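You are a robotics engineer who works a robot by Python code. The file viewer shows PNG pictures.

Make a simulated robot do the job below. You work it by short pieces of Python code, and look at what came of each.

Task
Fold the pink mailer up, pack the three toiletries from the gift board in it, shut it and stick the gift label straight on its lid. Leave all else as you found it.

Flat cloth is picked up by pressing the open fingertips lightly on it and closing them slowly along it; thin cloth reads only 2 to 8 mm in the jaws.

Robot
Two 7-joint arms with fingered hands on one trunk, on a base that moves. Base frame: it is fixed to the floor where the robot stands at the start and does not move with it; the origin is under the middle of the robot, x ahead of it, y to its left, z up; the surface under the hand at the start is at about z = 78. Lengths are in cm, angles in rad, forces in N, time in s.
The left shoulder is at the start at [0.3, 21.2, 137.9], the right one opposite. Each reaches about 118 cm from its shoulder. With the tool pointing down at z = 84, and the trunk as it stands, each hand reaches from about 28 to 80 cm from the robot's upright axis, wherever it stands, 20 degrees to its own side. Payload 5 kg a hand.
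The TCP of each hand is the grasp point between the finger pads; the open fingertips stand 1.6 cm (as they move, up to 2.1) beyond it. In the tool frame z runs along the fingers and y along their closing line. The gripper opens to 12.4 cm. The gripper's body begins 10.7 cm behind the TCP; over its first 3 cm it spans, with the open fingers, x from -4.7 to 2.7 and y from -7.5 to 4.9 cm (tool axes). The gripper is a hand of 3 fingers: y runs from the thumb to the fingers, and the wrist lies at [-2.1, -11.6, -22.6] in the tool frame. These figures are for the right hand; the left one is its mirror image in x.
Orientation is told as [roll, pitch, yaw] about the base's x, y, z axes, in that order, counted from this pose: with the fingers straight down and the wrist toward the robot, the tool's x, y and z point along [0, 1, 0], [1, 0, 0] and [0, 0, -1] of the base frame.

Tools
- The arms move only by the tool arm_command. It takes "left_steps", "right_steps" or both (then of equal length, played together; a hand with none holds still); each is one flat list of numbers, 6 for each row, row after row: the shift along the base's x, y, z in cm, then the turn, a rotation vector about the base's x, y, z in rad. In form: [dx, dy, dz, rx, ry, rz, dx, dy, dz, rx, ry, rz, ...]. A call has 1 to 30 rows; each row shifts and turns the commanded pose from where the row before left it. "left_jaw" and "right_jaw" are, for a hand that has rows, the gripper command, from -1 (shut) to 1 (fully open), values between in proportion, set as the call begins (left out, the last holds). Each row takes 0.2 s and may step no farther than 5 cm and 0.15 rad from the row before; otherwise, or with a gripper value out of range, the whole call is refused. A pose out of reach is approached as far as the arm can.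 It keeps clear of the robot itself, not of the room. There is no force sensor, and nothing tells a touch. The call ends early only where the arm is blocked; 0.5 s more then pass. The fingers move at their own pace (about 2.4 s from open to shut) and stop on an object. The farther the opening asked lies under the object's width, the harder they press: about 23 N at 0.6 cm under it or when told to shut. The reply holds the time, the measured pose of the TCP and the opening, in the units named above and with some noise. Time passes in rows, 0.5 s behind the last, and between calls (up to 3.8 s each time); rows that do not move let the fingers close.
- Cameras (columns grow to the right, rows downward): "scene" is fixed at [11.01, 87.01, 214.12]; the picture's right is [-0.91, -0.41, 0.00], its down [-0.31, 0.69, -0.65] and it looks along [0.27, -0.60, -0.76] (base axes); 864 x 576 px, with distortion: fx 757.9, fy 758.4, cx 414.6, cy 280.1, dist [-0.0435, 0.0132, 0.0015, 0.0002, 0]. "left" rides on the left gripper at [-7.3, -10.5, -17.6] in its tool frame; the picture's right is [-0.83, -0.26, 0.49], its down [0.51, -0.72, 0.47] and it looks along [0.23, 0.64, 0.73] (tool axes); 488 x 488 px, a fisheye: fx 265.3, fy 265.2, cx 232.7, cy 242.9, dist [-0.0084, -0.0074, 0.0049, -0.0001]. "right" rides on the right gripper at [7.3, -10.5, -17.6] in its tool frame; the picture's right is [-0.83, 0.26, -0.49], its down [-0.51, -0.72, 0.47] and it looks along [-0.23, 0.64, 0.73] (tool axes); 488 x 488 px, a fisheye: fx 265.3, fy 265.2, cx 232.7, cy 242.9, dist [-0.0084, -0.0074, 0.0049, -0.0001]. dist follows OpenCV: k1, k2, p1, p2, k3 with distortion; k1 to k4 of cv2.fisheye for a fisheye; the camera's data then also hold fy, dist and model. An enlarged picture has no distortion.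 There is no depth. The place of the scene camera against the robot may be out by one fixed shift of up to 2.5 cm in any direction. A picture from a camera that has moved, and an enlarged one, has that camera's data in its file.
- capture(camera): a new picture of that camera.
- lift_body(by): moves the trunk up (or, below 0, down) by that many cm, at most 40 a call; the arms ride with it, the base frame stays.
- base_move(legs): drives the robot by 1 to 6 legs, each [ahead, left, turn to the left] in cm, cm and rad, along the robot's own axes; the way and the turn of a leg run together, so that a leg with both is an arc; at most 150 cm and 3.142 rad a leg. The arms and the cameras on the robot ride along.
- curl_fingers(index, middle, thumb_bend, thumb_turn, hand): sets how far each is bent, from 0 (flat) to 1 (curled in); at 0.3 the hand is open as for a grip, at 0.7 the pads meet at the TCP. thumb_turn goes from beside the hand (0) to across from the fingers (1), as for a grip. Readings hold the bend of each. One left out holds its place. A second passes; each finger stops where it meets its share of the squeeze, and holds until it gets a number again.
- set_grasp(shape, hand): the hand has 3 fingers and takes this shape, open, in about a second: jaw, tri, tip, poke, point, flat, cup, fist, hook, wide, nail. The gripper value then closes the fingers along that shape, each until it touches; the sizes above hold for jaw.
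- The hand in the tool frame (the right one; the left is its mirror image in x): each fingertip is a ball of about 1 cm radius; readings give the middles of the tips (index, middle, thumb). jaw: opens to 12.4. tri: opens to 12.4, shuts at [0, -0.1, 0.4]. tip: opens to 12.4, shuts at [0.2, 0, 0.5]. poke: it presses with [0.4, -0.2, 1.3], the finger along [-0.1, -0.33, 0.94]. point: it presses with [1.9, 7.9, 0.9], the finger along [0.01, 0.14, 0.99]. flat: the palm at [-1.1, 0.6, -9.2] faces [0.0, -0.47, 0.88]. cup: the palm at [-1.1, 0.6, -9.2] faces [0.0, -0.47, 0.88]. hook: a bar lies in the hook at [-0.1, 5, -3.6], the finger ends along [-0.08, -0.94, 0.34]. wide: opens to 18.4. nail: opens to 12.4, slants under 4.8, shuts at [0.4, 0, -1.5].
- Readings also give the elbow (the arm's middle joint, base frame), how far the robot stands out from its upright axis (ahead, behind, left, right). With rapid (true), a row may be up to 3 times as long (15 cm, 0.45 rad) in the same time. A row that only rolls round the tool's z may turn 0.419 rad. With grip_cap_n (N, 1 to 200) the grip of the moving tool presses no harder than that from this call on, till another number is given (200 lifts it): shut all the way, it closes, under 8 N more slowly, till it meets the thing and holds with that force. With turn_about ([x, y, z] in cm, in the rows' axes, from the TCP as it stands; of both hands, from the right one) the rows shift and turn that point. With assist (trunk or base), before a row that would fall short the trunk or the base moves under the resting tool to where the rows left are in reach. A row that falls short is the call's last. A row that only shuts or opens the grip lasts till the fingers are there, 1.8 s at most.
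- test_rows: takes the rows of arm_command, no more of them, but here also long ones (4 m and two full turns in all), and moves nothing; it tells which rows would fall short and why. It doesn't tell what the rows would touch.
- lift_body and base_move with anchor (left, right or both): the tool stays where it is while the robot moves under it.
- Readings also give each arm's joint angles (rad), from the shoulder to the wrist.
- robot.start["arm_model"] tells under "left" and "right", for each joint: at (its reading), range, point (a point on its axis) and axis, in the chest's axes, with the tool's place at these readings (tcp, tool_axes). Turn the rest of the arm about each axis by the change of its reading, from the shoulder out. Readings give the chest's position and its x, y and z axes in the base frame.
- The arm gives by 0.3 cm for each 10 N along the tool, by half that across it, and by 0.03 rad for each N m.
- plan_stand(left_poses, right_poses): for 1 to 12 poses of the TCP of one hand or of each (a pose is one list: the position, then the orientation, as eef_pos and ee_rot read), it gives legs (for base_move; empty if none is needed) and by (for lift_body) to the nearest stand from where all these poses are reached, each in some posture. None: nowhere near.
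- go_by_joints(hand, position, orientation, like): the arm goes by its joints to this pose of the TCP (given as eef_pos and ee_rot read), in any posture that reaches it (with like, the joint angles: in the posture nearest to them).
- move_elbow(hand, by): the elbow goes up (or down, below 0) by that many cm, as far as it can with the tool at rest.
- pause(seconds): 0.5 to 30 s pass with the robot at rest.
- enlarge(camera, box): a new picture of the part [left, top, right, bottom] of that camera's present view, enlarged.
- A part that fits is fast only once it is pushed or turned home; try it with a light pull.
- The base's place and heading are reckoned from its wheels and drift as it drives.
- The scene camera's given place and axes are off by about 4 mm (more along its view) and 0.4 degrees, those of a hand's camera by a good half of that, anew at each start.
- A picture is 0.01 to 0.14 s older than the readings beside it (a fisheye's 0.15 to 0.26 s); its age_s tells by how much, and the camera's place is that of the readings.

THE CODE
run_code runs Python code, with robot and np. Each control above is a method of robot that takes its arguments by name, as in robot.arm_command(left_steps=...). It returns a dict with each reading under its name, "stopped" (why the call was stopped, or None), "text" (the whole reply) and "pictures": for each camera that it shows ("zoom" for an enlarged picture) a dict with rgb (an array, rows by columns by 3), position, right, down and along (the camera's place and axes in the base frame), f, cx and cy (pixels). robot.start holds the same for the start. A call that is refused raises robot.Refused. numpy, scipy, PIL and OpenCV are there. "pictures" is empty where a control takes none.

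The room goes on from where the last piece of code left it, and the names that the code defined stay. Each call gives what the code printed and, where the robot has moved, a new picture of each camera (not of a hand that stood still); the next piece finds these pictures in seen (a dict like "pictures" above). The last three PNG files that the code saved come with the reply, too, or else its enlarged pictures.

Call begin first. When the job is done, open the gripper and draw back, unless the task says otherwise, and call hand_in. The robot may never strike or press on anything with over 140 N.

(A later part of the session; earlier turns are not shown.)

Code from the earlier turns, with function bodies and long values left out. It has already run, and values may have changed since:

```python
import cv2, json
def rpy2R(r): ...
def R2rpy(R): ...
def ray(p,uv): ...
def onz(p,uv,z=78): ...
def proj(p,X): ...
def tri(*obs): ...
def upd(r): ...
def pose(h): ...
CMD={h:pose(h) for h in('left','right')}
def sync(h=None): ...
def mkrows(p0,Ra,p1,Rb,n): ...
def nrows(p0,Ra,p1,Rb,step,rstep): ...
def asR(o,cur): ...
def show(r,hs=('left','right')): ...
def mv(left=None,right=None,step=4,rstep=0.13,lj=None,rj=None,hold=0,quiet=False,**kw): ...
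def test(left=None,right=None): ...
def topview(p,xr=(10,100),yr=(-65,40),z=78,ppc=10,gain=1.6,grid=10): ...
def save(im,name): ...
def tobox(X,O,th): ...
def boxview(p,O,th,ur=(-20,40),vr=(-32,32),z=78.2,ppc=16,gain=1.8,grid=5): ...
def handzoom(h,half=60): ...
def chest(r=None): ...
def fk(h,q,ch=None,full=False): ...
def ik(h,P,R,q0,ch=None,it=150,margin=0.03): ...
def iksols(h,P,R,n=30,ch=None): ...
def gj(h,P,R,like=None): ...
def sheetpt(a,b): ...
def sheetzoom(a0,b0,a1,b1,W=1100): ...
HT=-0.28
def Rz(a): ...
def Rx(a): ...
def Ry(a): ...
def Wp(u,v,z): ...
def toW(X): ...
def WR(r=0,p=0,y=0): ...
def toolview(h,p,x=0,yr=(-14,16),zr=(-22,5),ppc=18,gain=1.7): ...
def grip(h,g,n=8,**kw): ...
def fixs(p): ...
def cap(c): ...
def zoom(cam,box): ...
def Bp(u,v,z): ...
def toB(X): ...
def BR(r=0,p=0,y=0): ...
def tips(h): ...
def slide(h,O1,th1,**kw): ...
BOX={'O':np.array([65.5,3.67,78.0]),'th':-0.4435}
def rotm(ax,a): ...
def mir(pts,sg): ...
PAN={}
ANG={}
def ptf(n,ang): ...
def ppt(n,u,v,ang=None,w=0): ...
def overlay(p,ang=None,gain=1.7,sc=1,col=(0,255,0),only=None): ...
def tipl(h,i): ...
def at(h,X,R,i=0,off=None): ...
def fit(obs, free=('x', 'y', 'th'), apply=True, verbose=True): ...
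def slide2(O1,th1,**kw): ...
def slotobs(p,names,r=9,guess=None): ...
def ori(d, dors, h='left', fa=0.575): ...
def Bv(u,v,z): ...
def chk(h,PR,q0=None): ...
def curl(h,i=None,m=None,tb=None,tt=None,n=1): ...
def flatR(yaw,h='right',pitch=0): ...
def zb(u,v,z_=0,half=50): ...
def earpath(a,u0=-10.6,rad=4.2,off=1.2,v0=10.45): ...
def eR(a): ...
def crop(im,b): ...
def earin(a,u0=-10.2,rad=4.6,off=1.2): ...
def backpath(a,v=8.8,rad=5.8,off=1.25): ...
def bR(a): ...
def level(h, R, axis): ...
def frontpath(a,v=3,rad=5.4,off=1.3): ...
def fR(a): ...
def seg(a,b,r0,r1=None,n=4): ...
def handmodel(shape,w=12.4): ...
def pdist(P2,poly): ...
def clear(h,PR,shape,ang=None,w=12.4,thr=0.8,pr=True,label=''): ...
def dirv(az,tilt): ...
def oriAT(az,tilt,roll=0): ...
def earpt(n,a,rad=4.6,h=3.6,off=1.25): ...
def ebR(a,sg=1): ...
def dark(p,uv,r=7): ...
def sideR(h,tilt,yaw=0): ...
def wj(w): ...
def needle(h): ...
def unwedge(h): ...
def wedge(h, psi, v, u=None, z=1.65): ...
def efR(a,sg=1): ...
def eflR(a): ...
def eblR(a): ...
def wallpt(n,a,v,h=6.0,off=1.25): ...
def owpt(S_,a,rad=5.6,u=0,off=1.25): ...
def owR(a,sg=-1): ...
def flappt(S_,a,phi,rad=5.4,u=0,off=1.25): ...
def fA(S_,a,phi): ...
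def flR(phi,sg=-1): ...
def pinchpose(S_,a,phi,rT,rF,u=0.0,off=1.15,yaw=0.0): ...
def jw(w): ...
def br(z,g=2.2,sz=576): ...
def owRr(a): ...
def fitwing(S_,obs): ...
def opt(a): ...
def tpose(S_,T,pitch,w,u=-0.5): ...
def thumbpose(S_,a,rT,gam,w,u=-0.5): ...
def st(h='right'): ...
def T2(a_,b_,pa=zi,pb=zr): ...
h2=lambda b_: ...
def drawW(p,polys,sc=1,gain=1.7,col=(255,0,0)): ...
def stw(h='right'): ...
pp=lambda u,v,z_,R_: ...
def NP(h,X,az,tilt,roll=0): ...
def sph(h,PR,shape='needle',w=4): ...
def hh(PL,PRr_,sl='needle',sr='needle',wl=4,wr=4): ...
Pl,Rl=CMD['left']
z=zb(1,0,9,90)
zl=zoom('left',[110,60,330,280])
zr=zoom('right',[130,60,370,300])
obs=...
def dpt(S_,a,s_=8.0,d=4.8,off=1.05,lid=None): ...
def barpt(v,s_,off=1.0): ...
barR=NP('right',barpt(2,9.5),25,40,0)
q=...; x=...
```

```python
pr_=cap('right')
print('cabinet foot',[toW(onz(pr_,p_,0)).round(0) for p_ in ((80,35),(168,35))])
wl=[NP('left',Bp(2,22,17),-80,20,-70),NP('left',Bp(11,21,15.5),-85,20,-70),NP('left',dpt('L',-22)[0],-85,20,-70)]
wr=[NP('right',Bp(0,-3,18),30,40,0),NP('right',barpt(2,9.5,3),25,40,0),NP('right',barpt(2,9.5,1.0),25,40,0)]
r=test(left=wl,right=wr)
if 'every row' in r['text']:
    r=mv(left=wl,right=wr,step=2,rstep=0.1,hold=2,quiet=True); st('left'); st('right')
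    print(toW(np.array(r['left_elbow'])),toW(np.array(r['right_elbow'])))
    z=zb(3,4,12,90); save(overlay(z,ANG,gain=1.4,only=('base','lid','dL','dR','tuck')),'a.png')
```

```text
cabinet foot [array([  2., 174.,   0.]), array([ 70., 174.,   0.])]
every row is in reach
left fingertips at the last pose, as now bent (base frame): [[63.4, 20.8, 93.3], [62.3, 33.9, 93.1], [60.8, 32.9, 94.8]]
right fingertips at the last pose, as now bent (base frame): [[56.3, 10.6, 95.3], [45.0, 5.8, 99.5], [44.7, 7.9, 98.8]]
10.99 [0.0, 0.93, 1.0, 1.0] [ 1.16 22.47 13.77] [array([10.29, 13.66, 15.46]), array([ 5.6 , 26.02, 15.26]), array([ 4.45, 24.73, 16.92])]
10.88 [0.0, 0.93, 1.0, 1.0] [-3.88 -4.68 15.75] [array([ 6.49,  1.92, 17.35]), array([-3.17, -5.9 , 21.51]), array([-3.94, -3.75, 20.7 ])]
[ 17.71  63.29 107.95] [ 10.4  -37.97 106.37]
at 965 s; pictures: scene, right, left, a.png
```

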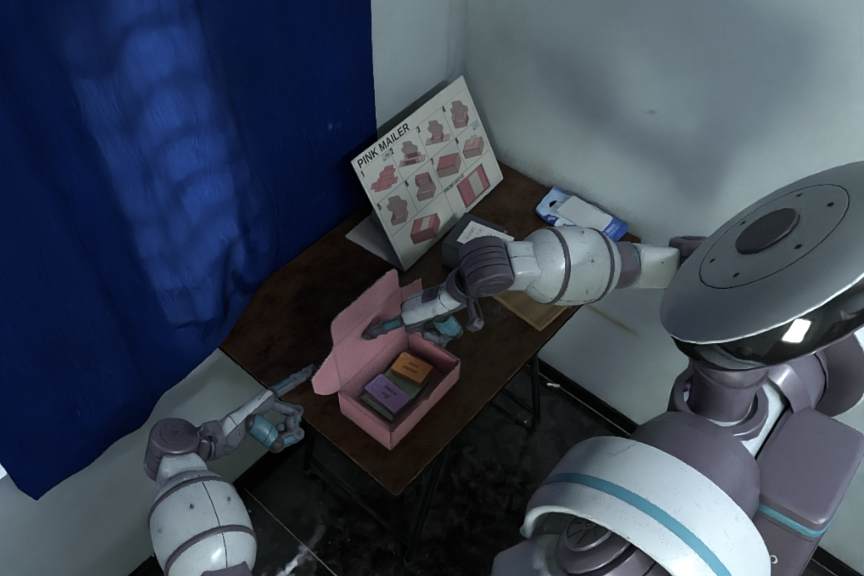

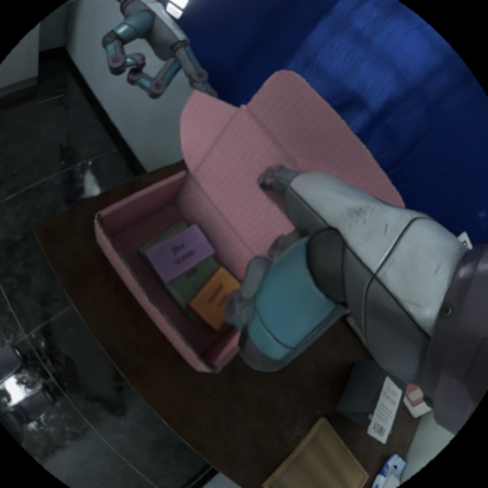

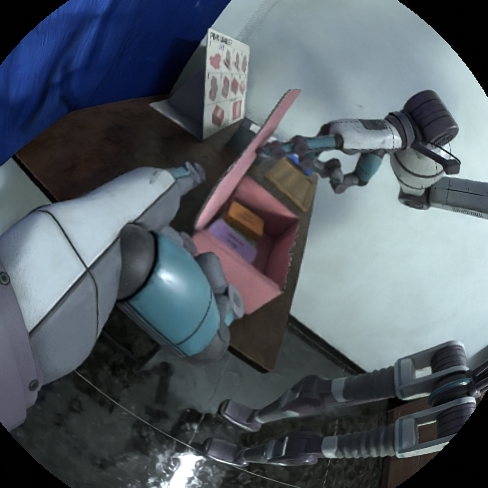

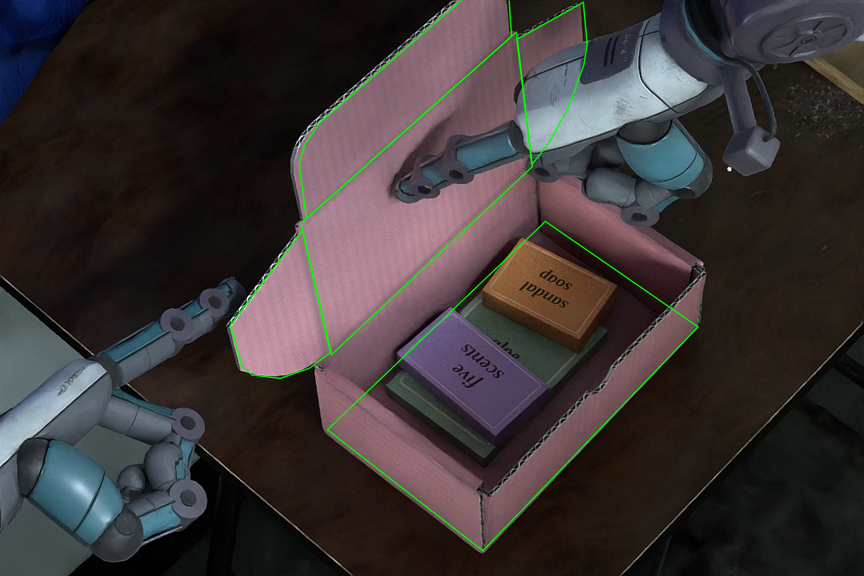

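```python
def azd(a): return float(np.interp(a,[0,30,60,80,100,130],[85,75,62,52,45,30]))
def sweep(S_,angs,s_=8.0,d=4.8,lid=None):
    h='left' if S_=='L' else 'right'; sg=-1 if S_=='L' else 1
    return [NP(h,dpt(S_,a,s_,d,lid=lid)[0],sg*azd(a),20,sg*70) for a in angs]
r=mv(left=sweep('L',(-10,0,12,24,36,48,60)),step=0.6,rstep=0.05,hold=1,quiet=True); st('left')
z=zb(3,4,12,90); save(overlay(z,{**ANG,'dL':60},gain=1.4,only=('base','lid','dL','dR','tuck')),'a.png')
```

```text
10.68 [0.0, 0.93, 1.0, 1.0] [-7.82 17.35 14.24] [array([ 3.65, 12.8 , 15.79]), array([-5.11, 22.35, 15.71]), array([-5.67, 20.73, 17.38])]
at 971 s; pictures: scene, left, a.png
```

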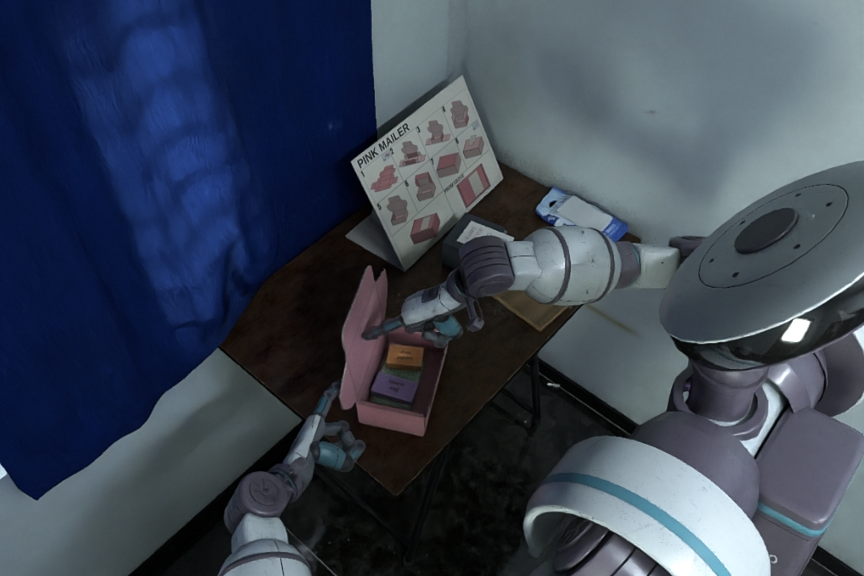

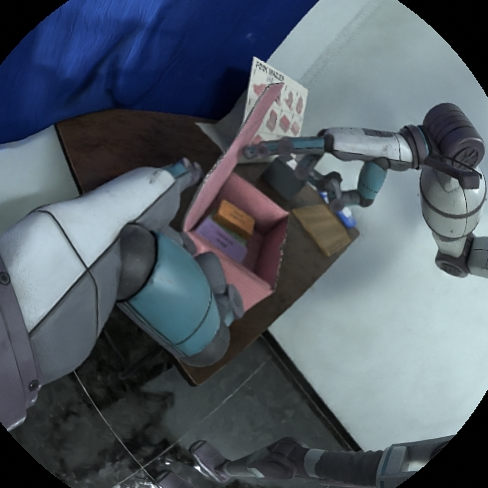

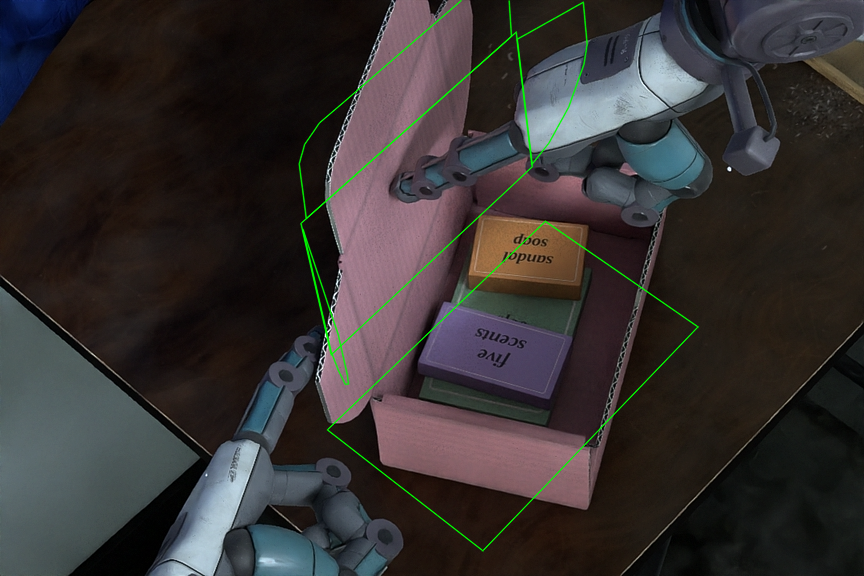

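```python
Pl,Rl=CMD['left']; Pr,Rr=CMD['right']
r=mv(left=[(Pl+Bv(1.5,3,0),Rl),(Pl+Bv(0,12,3),Rl),NP('left',Bp(-4,30,20),-62,35,-20)],right=[(Pr+Bv(-3,-2,2),Rr),(Pr+Bv(-7,-8,4),Rr),NP('right',Bp(-6,-14,22),50,45,0)],step=2,hold=1,quiet=True)
z=zb(1,0,10,100); save(np.clip(z['rgb']*1.5,0,255).astype(np.uint8),'a.png')
zr=zoom('right',[110,50,390,330]); save(cv2.resize(np.clip(zr['rgb']*1.5,0,255).astype(np.uint8),None,fx=2,fy=2,interpolation=cv2.INTER_CUBIC),'c.png')
```

```text
at 975 s; pictures: scene, right, left, a.png, c.png
```

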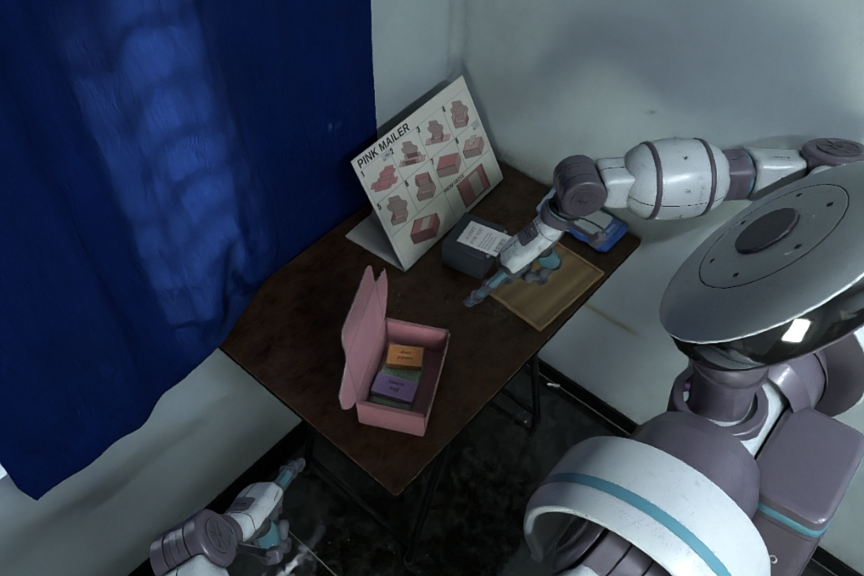

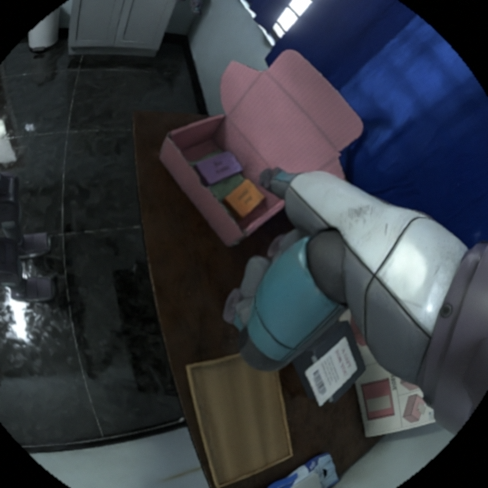

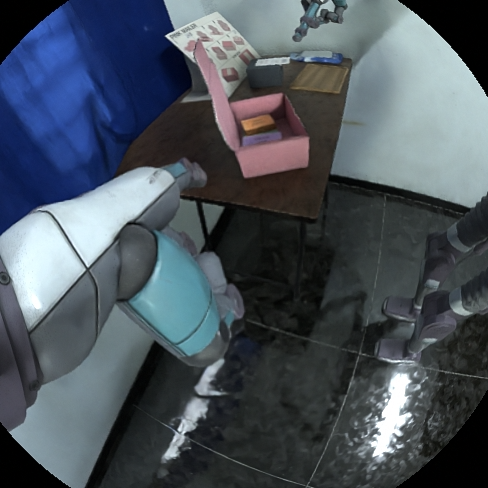

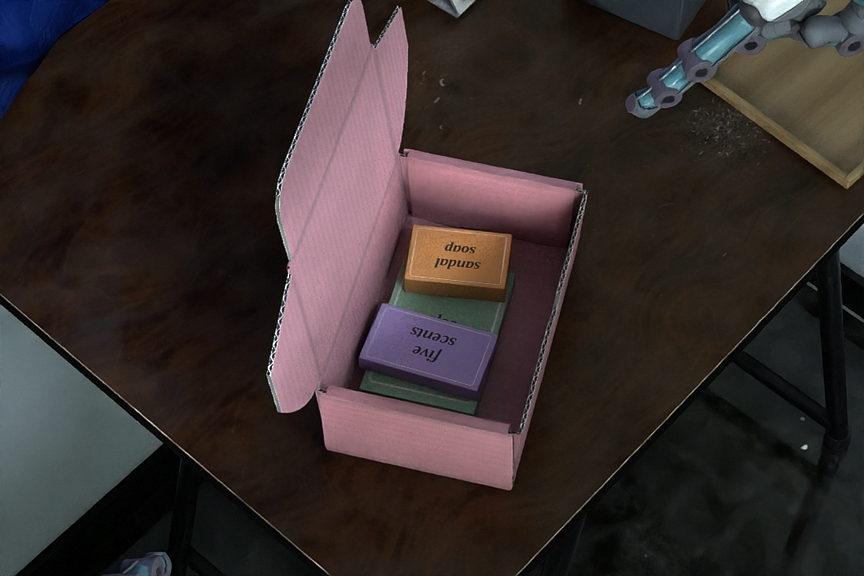

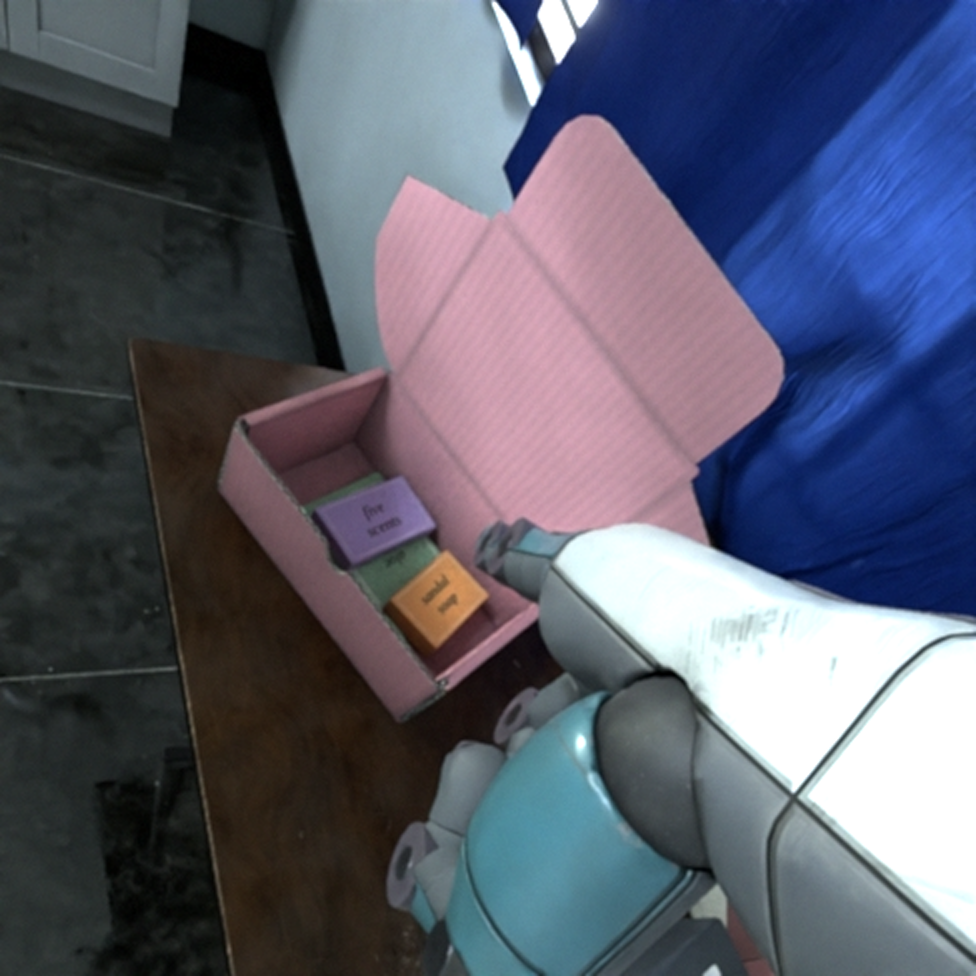

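```python
BOX['th']=HT+0.5
obs=[(z,'base',-6.8,10.9,(512,490)),(z,'base',6.8,10.9,(326,449)),(z,'F',-14,-10.45,(585,191)),(z,'F',-14,10.45,(519,435)),(z,'lid',27.15,9.65,(288,263)),(z,'lid',27.15,-9.65,(374,44)),(z,'dL',24.3,16.2,(268,374)),(z,'dR',24.3,-16.2,(398,7)),
(zr,'base',-6.8,-10.9,h2((400,722))),(zr,'base',-6.8,10.9,h2((218,486))),(zr,'F',-14,10.45,h2((239,420))),(zr,'F',-14,-10.45,h2((439,687))),(zr,'lid',27.15,9.65,h2((500,213))),(zr,'lid',27.15,-9.65,h2((698,470))),(zr,'dL',24.3,16.2,h2((408,176))),(zr,'tuck',34.2,7.2,h2((603,118))),(zr,'tuck',34.2,-7.2,h2((782,358)))]
fit(obs,free=('x','y','th','F','lid','dL','dR','tuck'))
def lidpinch(h,v,s_=12.3,pitch=0.0):
    X_=ppt('lid',14.15+s_,v,ANG,0.12); lean=np.radians(90-ANG['B']-ANG['lid'])
    return (X_,BR(0,lean+pitch,0))
for s_ in (12.6,12.0):
  for p_ in (0,-0.08):
    x=lidpinch('right',0,s_,p_); clear('right',x,'jaw',w=3,thr=1.5,label=f'{s_} {p_} {toB(x[0]).round(1)}'); chk('right',x)
x=lidpinch('right',0,12.3); x=(x[0]+[0,0,10],x[1]); chk('right',x)
for q,el,mg in iksols('right',*x,n=14): print(q.round(2),toW(el).round(0),round(mg,2))
```

```text
{'x': 49.982, 'y': 7.84, 'th': 0.166, 'F': 87.229, 'lid': -6.392, 'dL': 2.052, 'dR': -5.689, 'tuck': 13.613} res [0.06 0.2  0.1  0.3  0.07 0.05 0.15 0.26 0.18 0.11 0.29 0.12 0.24 0.08 0.28 0.16 0.64] W [48.23  4.44 78.  ] 0.446
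12.6 0 [ 8.4 -0.  20.1] [('index', 'lid', 1.21), ('index', 'tuck', 1.44), ('middle', 'lid', 1.23), ('middle', 'tuck', 1.46), ('thumb', 'tuck', 0.58)]
right e 0.0 q [ 0.85  0.53 -0.78  1.87  0.69 -1.5   0.43] mg 0.51 elbow [-38.58 -18.23  29.  ] wrist [-0.1  -2.13 43.96]
12.6 -0.08 [ 8.4 -0.  20.1] [('index', 'lid', 1.26), ('index', 'tuck', 1.41), ('middle', 'lid', 1.28), ('middle', 'tuck', 1.43), ('thumb', 'tuck', 1.08)]
right e 0.0 q [ 0.81  0.55 -0.76  1.92  0.65 -1.43  0.44] mg 0.58 elbow [-40.37 -18.42  28.24] wrist [-1.98 -2.13 43.2 ]
12.0 0 [ 8.3 -0.  19.5] [('index', 'lid', 1.21), ('middle', 'lid', 1.23), ('thumb', 'tuck', 0.38)]
right e 0.0 q [ 0.84  0.53 -0.78  1.87  0.68 -1.49  0.43] mg 0.52 elbow [-38.83 -18.13  28.76] wrist [-0.18 -2.13 43.36]
12.0 -0.08 [ 8.3 -0.  19.5] [('index', 'lid', 1.26), ('middle', 'lid', 1.28), ('thumb', 'tuck', 0.99)]
right e 0.0 q [ 0.8   0.55 -0.77  1.91  0.64 -1.42  0.43] mg 0.59 elbow [-40.63 -18.31  28.  ] wrist [-2.06 -2.13 42.61]
right e 0.0 q [ 0.98  0.53 -0.75  1.92  0.8  -1.64  0.47] mg 0.37 elbow [-35.22 -19.96  33.3 ] wrist [-0.14 -2.13 53.66]
[ 0.68 -0.37  0.1   1.92 -0.19 -1.98 -0.54] [ 18.  10. 101.] 0.03
[ 0.68 -0.37  0.1   1.92 -0.19 -1.98 -0.54] [ 18.  10. 101.] 0.03
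[ 0.92  0.46 -0.66  1.92  0.73 -1.7   0.41] [ 24. -26. 109.] 0.31
[ 1.09  0.61 -0.91  1.92 -2.26  1.54 -2.58] [ 26. -32. 116.] 0.42
[ 1.67  0.75 -1.66  1.92 -2.01  1.11 -2.3 ] [ 29. -37. 136.] 0.59
[-1.02  2.54  0.9   1.92  1.28 -0.73  1.02] [ 30. -32. 152.] 0.03
[-1.02  2.54  0.9   1.92  1.28 -0.73  1.02] [ 30. -32. 152.] 0.03
[ 2.32  0.42 -2.54  1.92 -1.79  0.47 -2.  ] [ 29. -25. 161.] 0.03
at 975 s; pictures: none, as the robot has not moved
```

```python
ANG.update(tuck=3.0,dR=-2.0,lid=-5.8)
r=upd(robot.set_grasp(shape='jaw',hand='right')); robot.pause(seconds=1.5)
x=lidpinch('right',0,12.2,-0.06); up=ppt('lid',28,0,ANG)-ppt('lid',27,0,ANG)
way=[(Bp(-4,-14,32),BR(0,0,0.3)),(x[0]+12*up,x[1]),x]
r=test(right=way)
if 'every row' in r['text']:
    r=mv(right=way[:2],rj=jw(5.5),step=3,hold=2,quiet=True)
    r=mv(right=way[2],step=1.5,hold=2,quiet=True); st(); print(toW(np.array(r['right_elbow'])))
    zl=zoom('left',[150,10,330,190]); save(overlay(zl,ANG,gain=1.3,sc=2,only=('base','lid','dL','dR','tuck')),'b.png')
    zr=zoom('right',[110,170,370,430]); save(overlay(zr,ANG,gain=1.5,sc=2,only=('base','lid','dL','dR','tuck')),'c.png')
```

```text
every row is in reach
right fingertips at the last pose, as now bent (base frame): [[64.9, 11.0, 97.1], [65.4, 8.7, 97.0], [50.9, 8.0, 98.1]]
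5.47 [0.52, 0.52, 0.52, 1.0] [ 8.03 -0.05 19.8 ] [array([11.75,  0.76, 19.17]), array([11.71, -1.66, 19.06]), array([ 4.18, -0.06, 19.59])]
[ 20.61 -31.24 108.59]
at 983 s; pictures: scene, right, b.png, c.png
```

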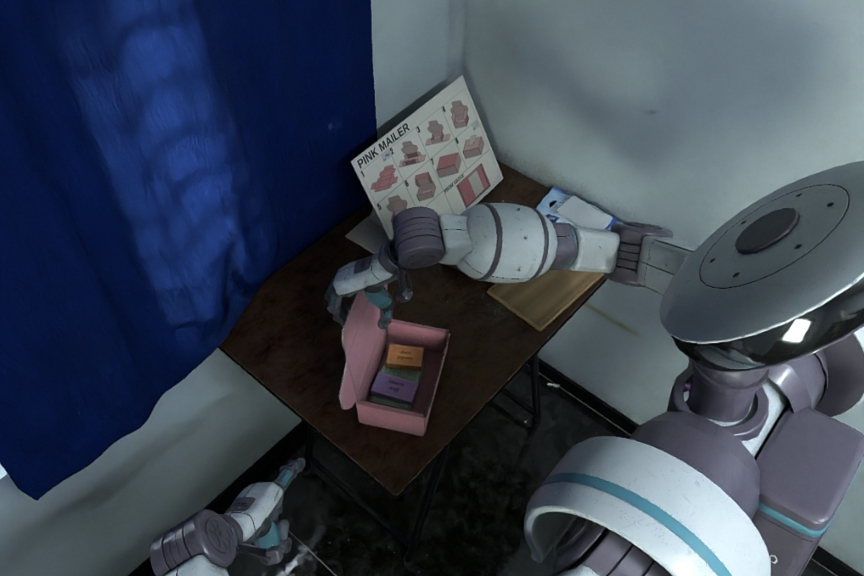

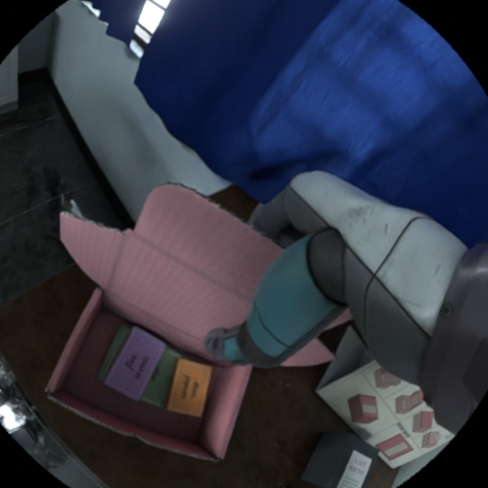

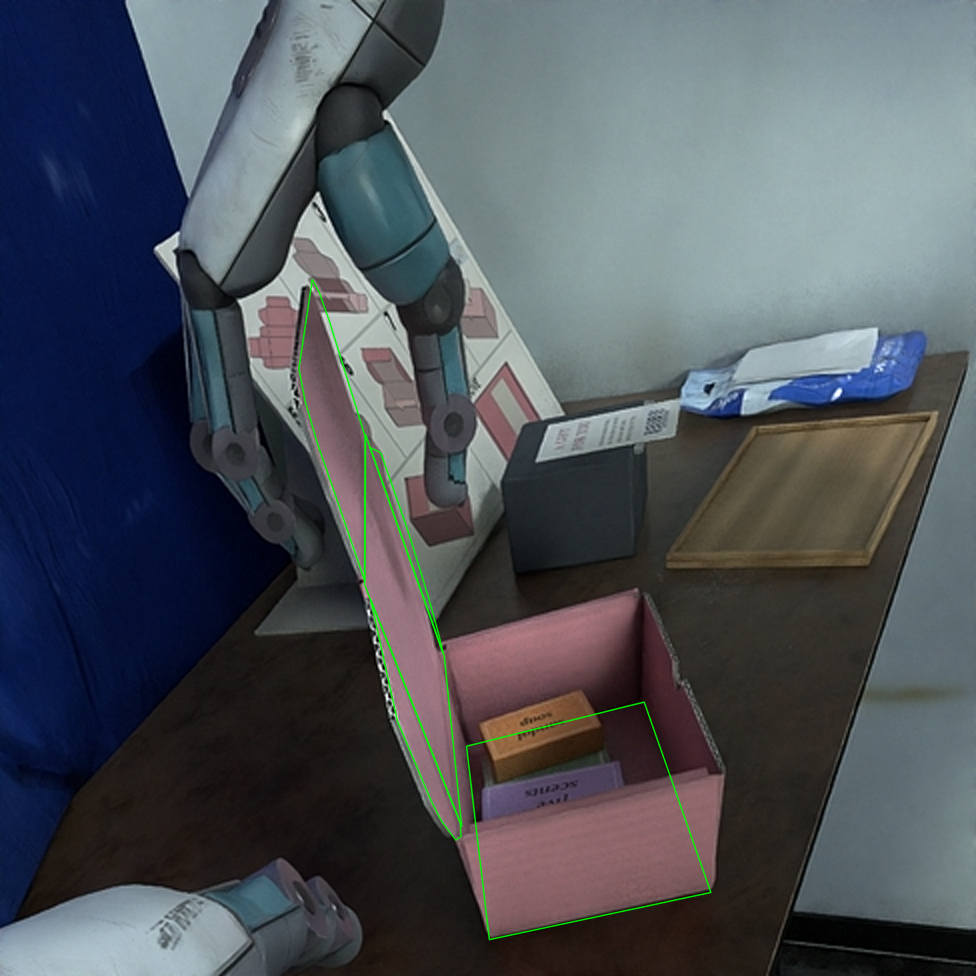

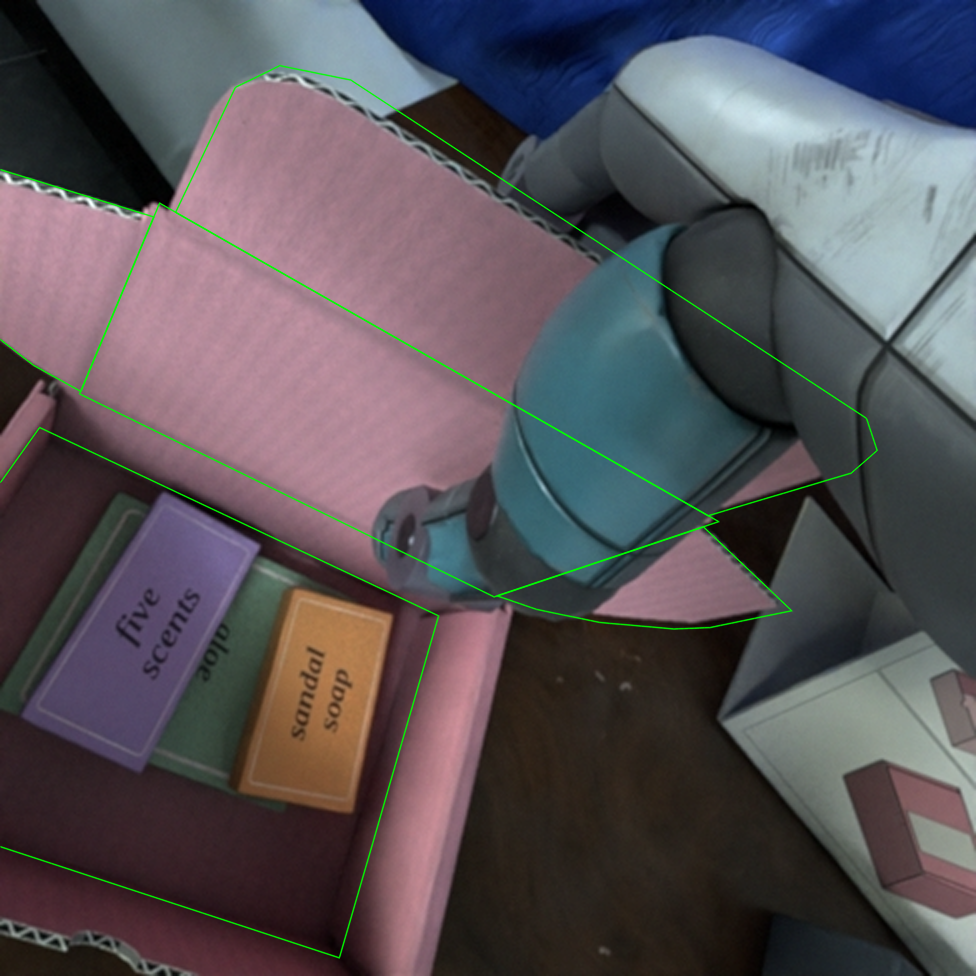

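```python
PAN['tuck']=PAN['tuck'][:3]+([(27.15,-9.2),(32.0,-9.15),(33.2,-8.55),(33.85,-7.2),(33.85,7.2),(33.2,8.55),(32.0,9.15),(27.15,9.2)],)
ANG['lid']=-6.6
x=lidpinch('right',0.3,11.9,-0.06)
r=mv(right=x,step=0.5,hold=1,quiet=True)
r=mv(right=x,rj=-1,hold=8,quiet=True); st()
wl=[NP('left',Bp(6,24,17),-85,20,-70),NP('left',Bp(11,21,15.5),-85,20,-70),NP('left',dpt('L',-20)[0],-85,20,-70)]
q=None
for a_ in (-20,30,60,90,110,130):
    y_=sweep('L',[a_])[0]; clear('left',y_,'needle',{'dL':max(a_,2)},thr=0.8,label=str(a_)); q=chk('left',y_,q); print(hh(y_,x,'needle','jaw',wr=0.3))
r=test(left=wl+sweep('L',(0,30,60,90,110,130)))
if 'every row' in r['text']:
    r=mv(left=wl,step=2,rstep=0.1,hold=2,quiet=True); st('left')
    z=zb(3,4,12,90); save(overlay(z,ANG,gain=1.4,only=('base','lid','dL','dR','tuck')),'a.png')
```

```text
0.0 [0.71, 0.71, 0.68, 1.0] [ 8.23 -0.01 19.48] [array([ 8.7 ,  0.94, 19.01]), array([ 8.9 , -1.5 , 19.08]), array([ 7.02,  0.1 , 19.31])]
-20 []
left e 0.0 q [ 0.38  0.87 -0.62  1.81  1.89 -0.87  0.09] mg 0.7 elbow [-12.83  79.59  28.74] wrist [12.22 43.49 23.12]
(11.0, 'index', 'index')
30 [('index', 'dL', -0.36)]
left e 0.0 q [ 0.26  0.95 -0.65  2.02  1.67 -0.58  0.36] mg 0.49 elbow [-15.55  83.54  30.42] wrist [ 2.96 43.86 23.67]
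(11.7, 'index', 'index')
60 [('index', 'dL', -0.4)]
left e 0.0 q [ 0.17  0.89 -0.68  2.17  0.95 -0.44  1.06] mg 0.34 elbow [-18.84  83.08  27.74] wrist [-5.71 40.94 23.97]
(11.0, 'index', 'index')
90 [('index', 'dL', -0.43)]
left e 0.0 q [-0.03  0.56 -0.52  2.25  0.42 -0.66  1.33] mg 0.27 elbow [-30.61  75.83  18.21] wrist [-13.13  35.56  24.12]
(9.1, 'index', 'thumb')
110 [('index', 'dL', -0.42)]
left e 0.001 q [-0.09  0.35 -0.5   2.25  0.18 -0.75  1.39] mg 0.27 elbow [-37.75  68.94  14.45] wrist [-16.7   31.18  24.13]
(7.6, 'index', 'thumb')
130 [('index', 'dL', -0.41)]
left e 0.0 q [-0.14  0.12 -0.49  2.21 -0.09 -0.79  1.43] mg 0.31 elbow [-45.04  60.33  12.75] wrist [-19.74  25.77  24.07]
(6.1, 'index', 'thumb')
every row is in reach
left fingertips at the last pose, as now bent (base frame): [[52.0, 15.3, 94.0], [39.2, 16.7, 94.0], [39.9, 15.0, 95.6]]
10.67 [0.0, 0.93, 1.0, 1.0] [ 1.43 22.6  13.59] [array([10.22, 13.95, 15.12]), array([ 5.87, 26.16, 15.07]), array([ 4.72, 24.87, 16.74])]
at 992 s; pictures: scene, right, left, a.png
```

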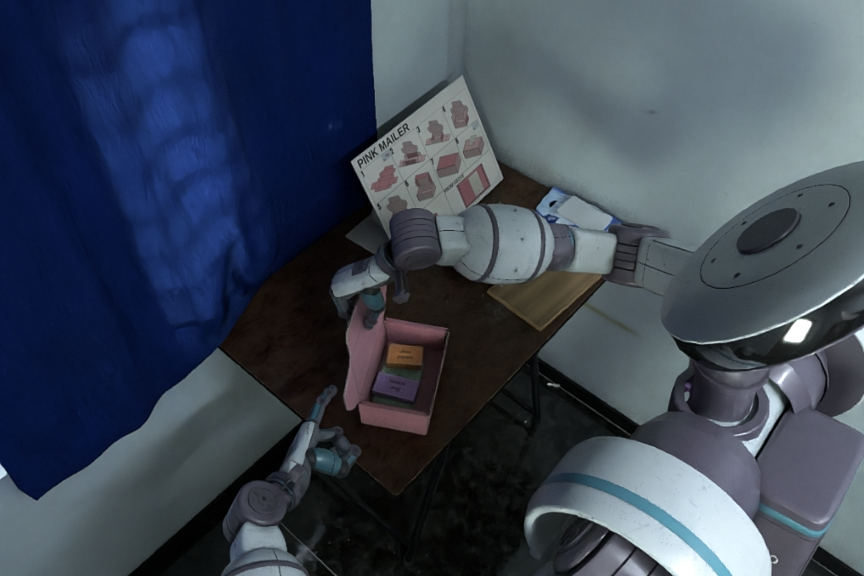

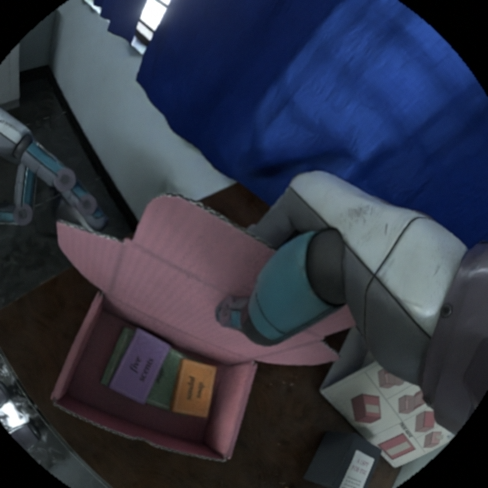

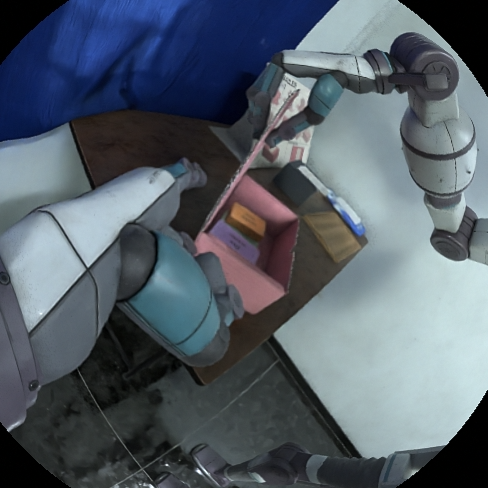

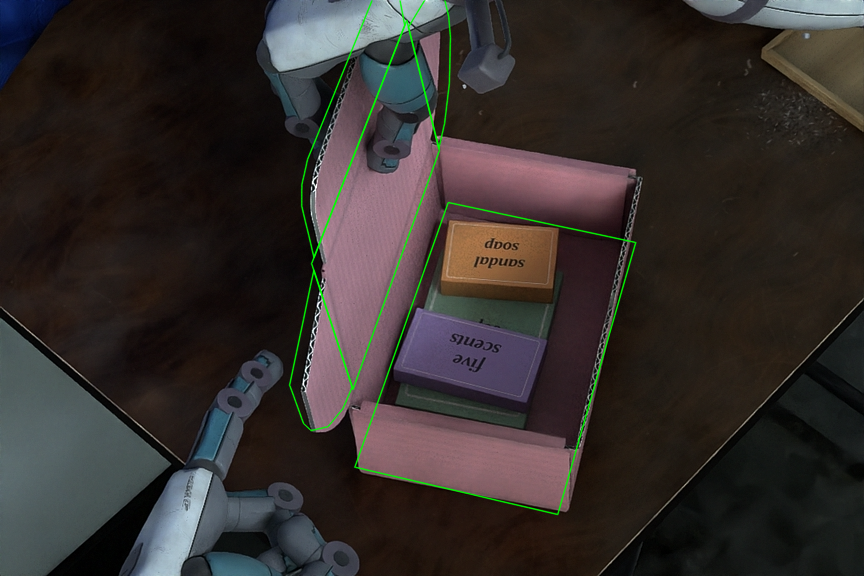

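```python
def turnbox(dth,u=0,v=0):
    c=Bp(u,v,0); BOX['O']=c+Rz(dth)@(BOX['O']-c); BOX['th']+=dth
turnbox(0.04,8,0); ANG['lid']=-5.5
r=mv(left=sweep('L',(-10,0,12,24,36,48,60)),step=0.6,rstep=0.05,hold=1,quiet=True); st('left'); st('right')
z=zb(3,4,12,90); save(overlay(z,{**ANG,'dL':60},gain=1.4,only=('base','lid','dL','dR','tuck')),'a.png')
zr=zoom('right',[20,170,280,430]); save(overlay(zr,{**ANG,'dL':60},gain=1.5,sc=1.5,only=('base','lid','dL','dR','tuck')),'c.png')
```

```text
10.81 [0.0, 0.93, 1.0, 1.0] [-7.6  17.41 14.31] [array([ 3.95, 12.9 , 15.72]), array([-4.92, 22.43, 15.79]), array([-5.46, 20.79, 17.46])]
0.13 [0.71, 0.69, 0.68, 1.0] [ 8.26 -0.06 19.53] [array([ 8.58,  0.59, 19.06]), array([ 9.21, -1.69, 18.95]), array([ 6.87, -0.22, 19.35])]
at 998 s; pictures: scene, left, a.png, c.png
```

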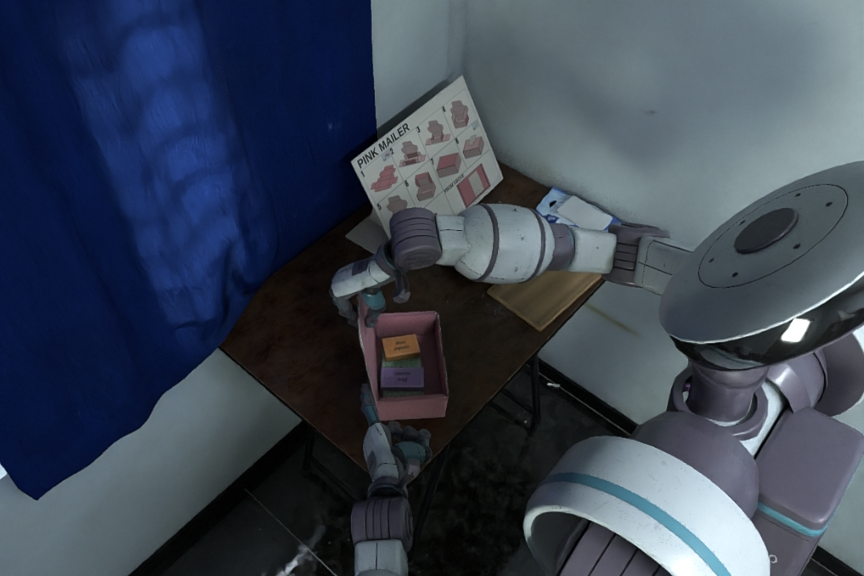

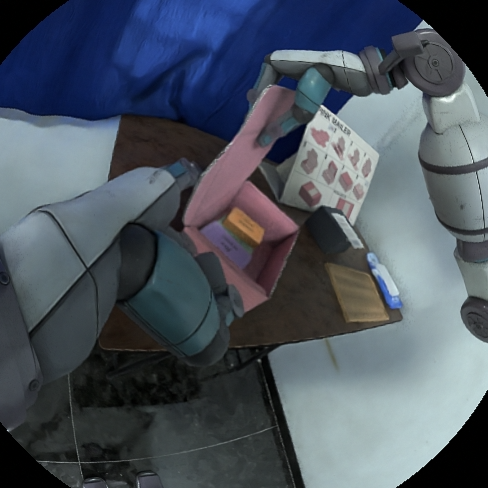

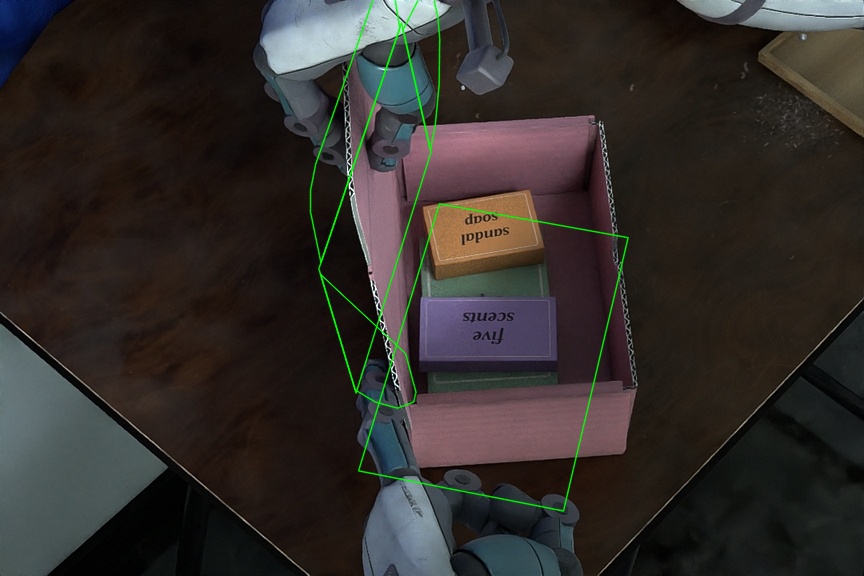

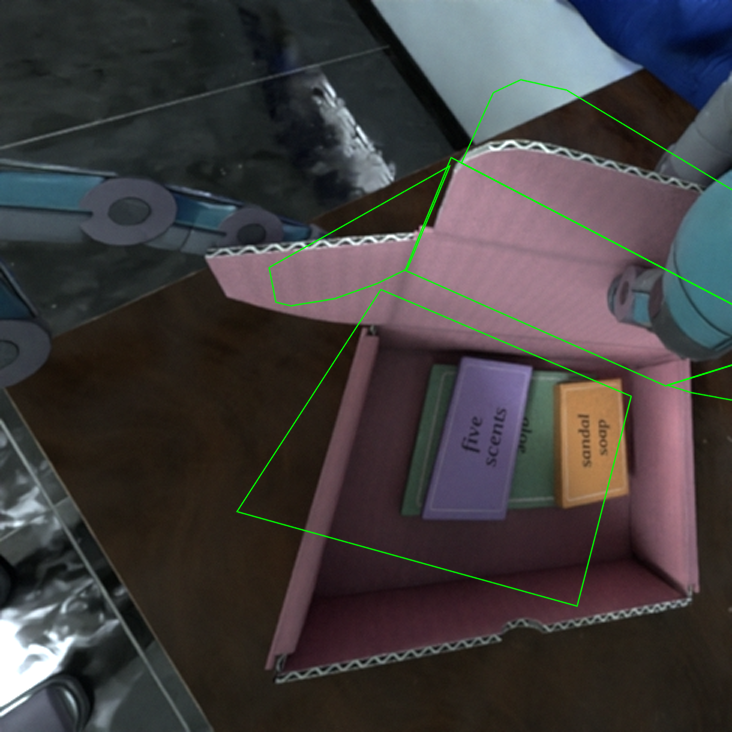

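```python
r=mv(left=sweep('L',(40,20,0,-20))+[NP('left',Bp(11,22,16),-85,20,-70),NP('left',Bp(6,32,20),-85,25,-50)],step=1.5,rstep=0.1,hold=1,quiet=True); st('right')
z=zb(1,0,10,100); save(overlay(z,ANG,gain=1.4,only=('base','lid','dL','dR','tuck')),'a.png')
r=slide('right',Wp(47,5,78),HT-0.05,step=0.6,rstep=0.03,hold=3,quiet=True); st('right')
z=zb(1,0,10,100); save(overlay(z,ANG,gain=1.4,only=('base','lid','dL','dR','tuck')),'b.png')
```

```text
0.0 [0.71, 0.7, 0.69, 1.0] [ 8.21 -0.01 19.51] [array([ 8.66,  0.74, 18.99]), array([ 9.05, -1.78, 18.95]), array([ 7.06,  0.15, 19.27])]
0.02 [0.71, 0.7, 0.69, 1.0] [ 8.36  0.01 19.62] [array([ 8.77,  1.09, 19.26]), array([ 9.29, -1.52, 18.99]), array([ 7.21,  0.17, 19.38])]
at 1007 s; pictures: scene, right, left, a.png, b.png
```

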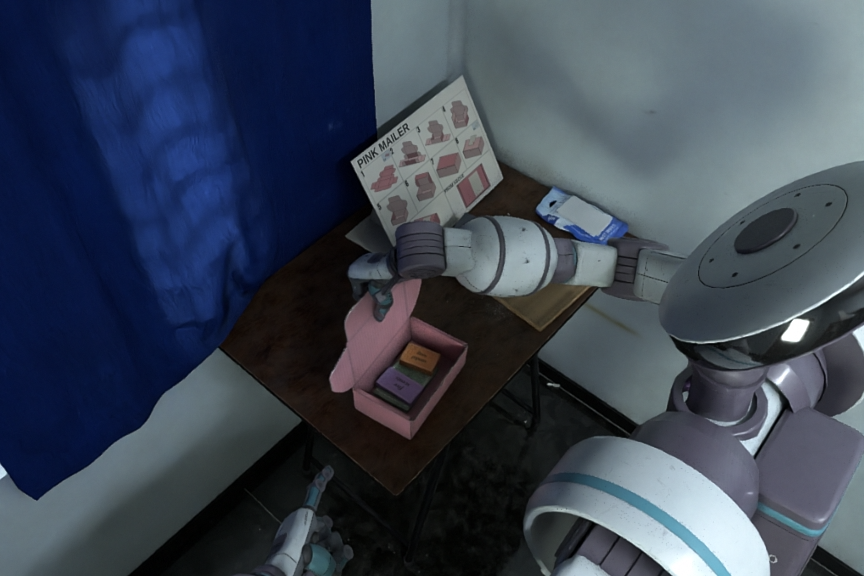

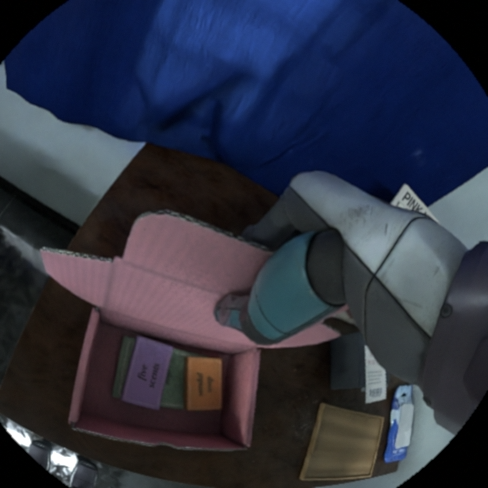

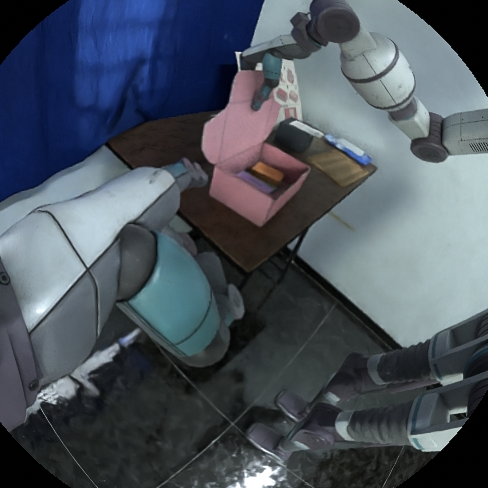

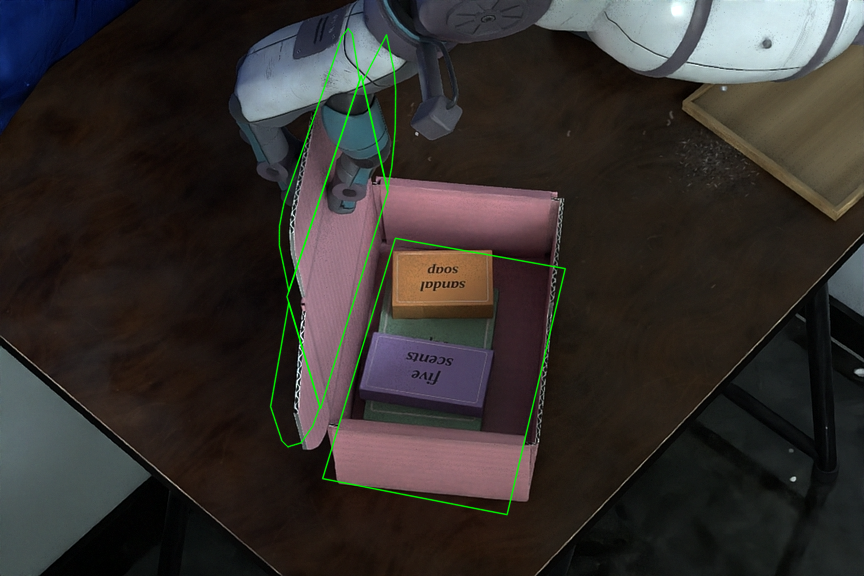

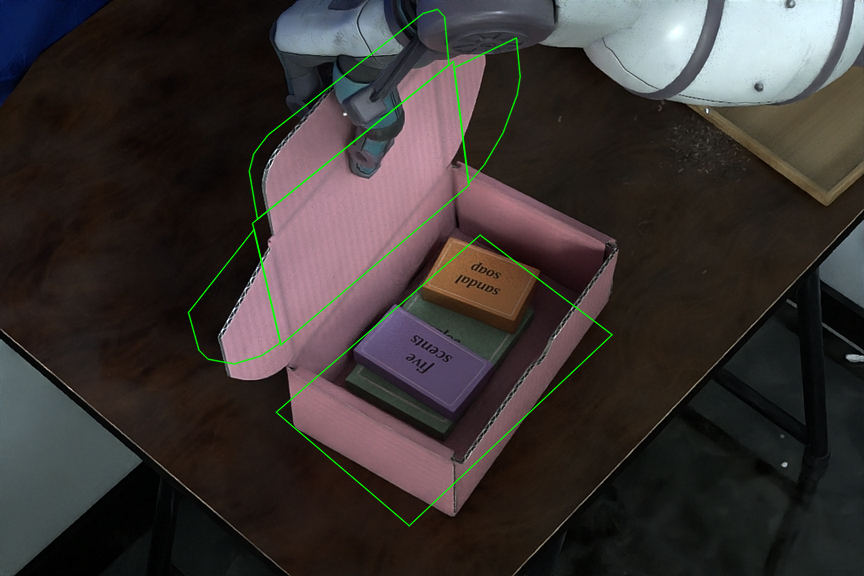

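```python
r=mv(right=CMD['right'],rj=jw(4.5),hold=6,quiet=True)
z=zb(1,0,10,100); save(np.clip(z['rgb']*1.5,0,255).astype(np.uint8),'a.png')
zr=zoom('right',[20,190,290,460]); save(cv2.resize(np.clip(zr['rgb']*1.5,0,255).astype(np.uint8),None,fx=2,fy=2,interpolation=cv2.INTER_CUBIC),'c.png')
```

```text
at 1010 s; pictures: scene, right, a.png, c.png
```

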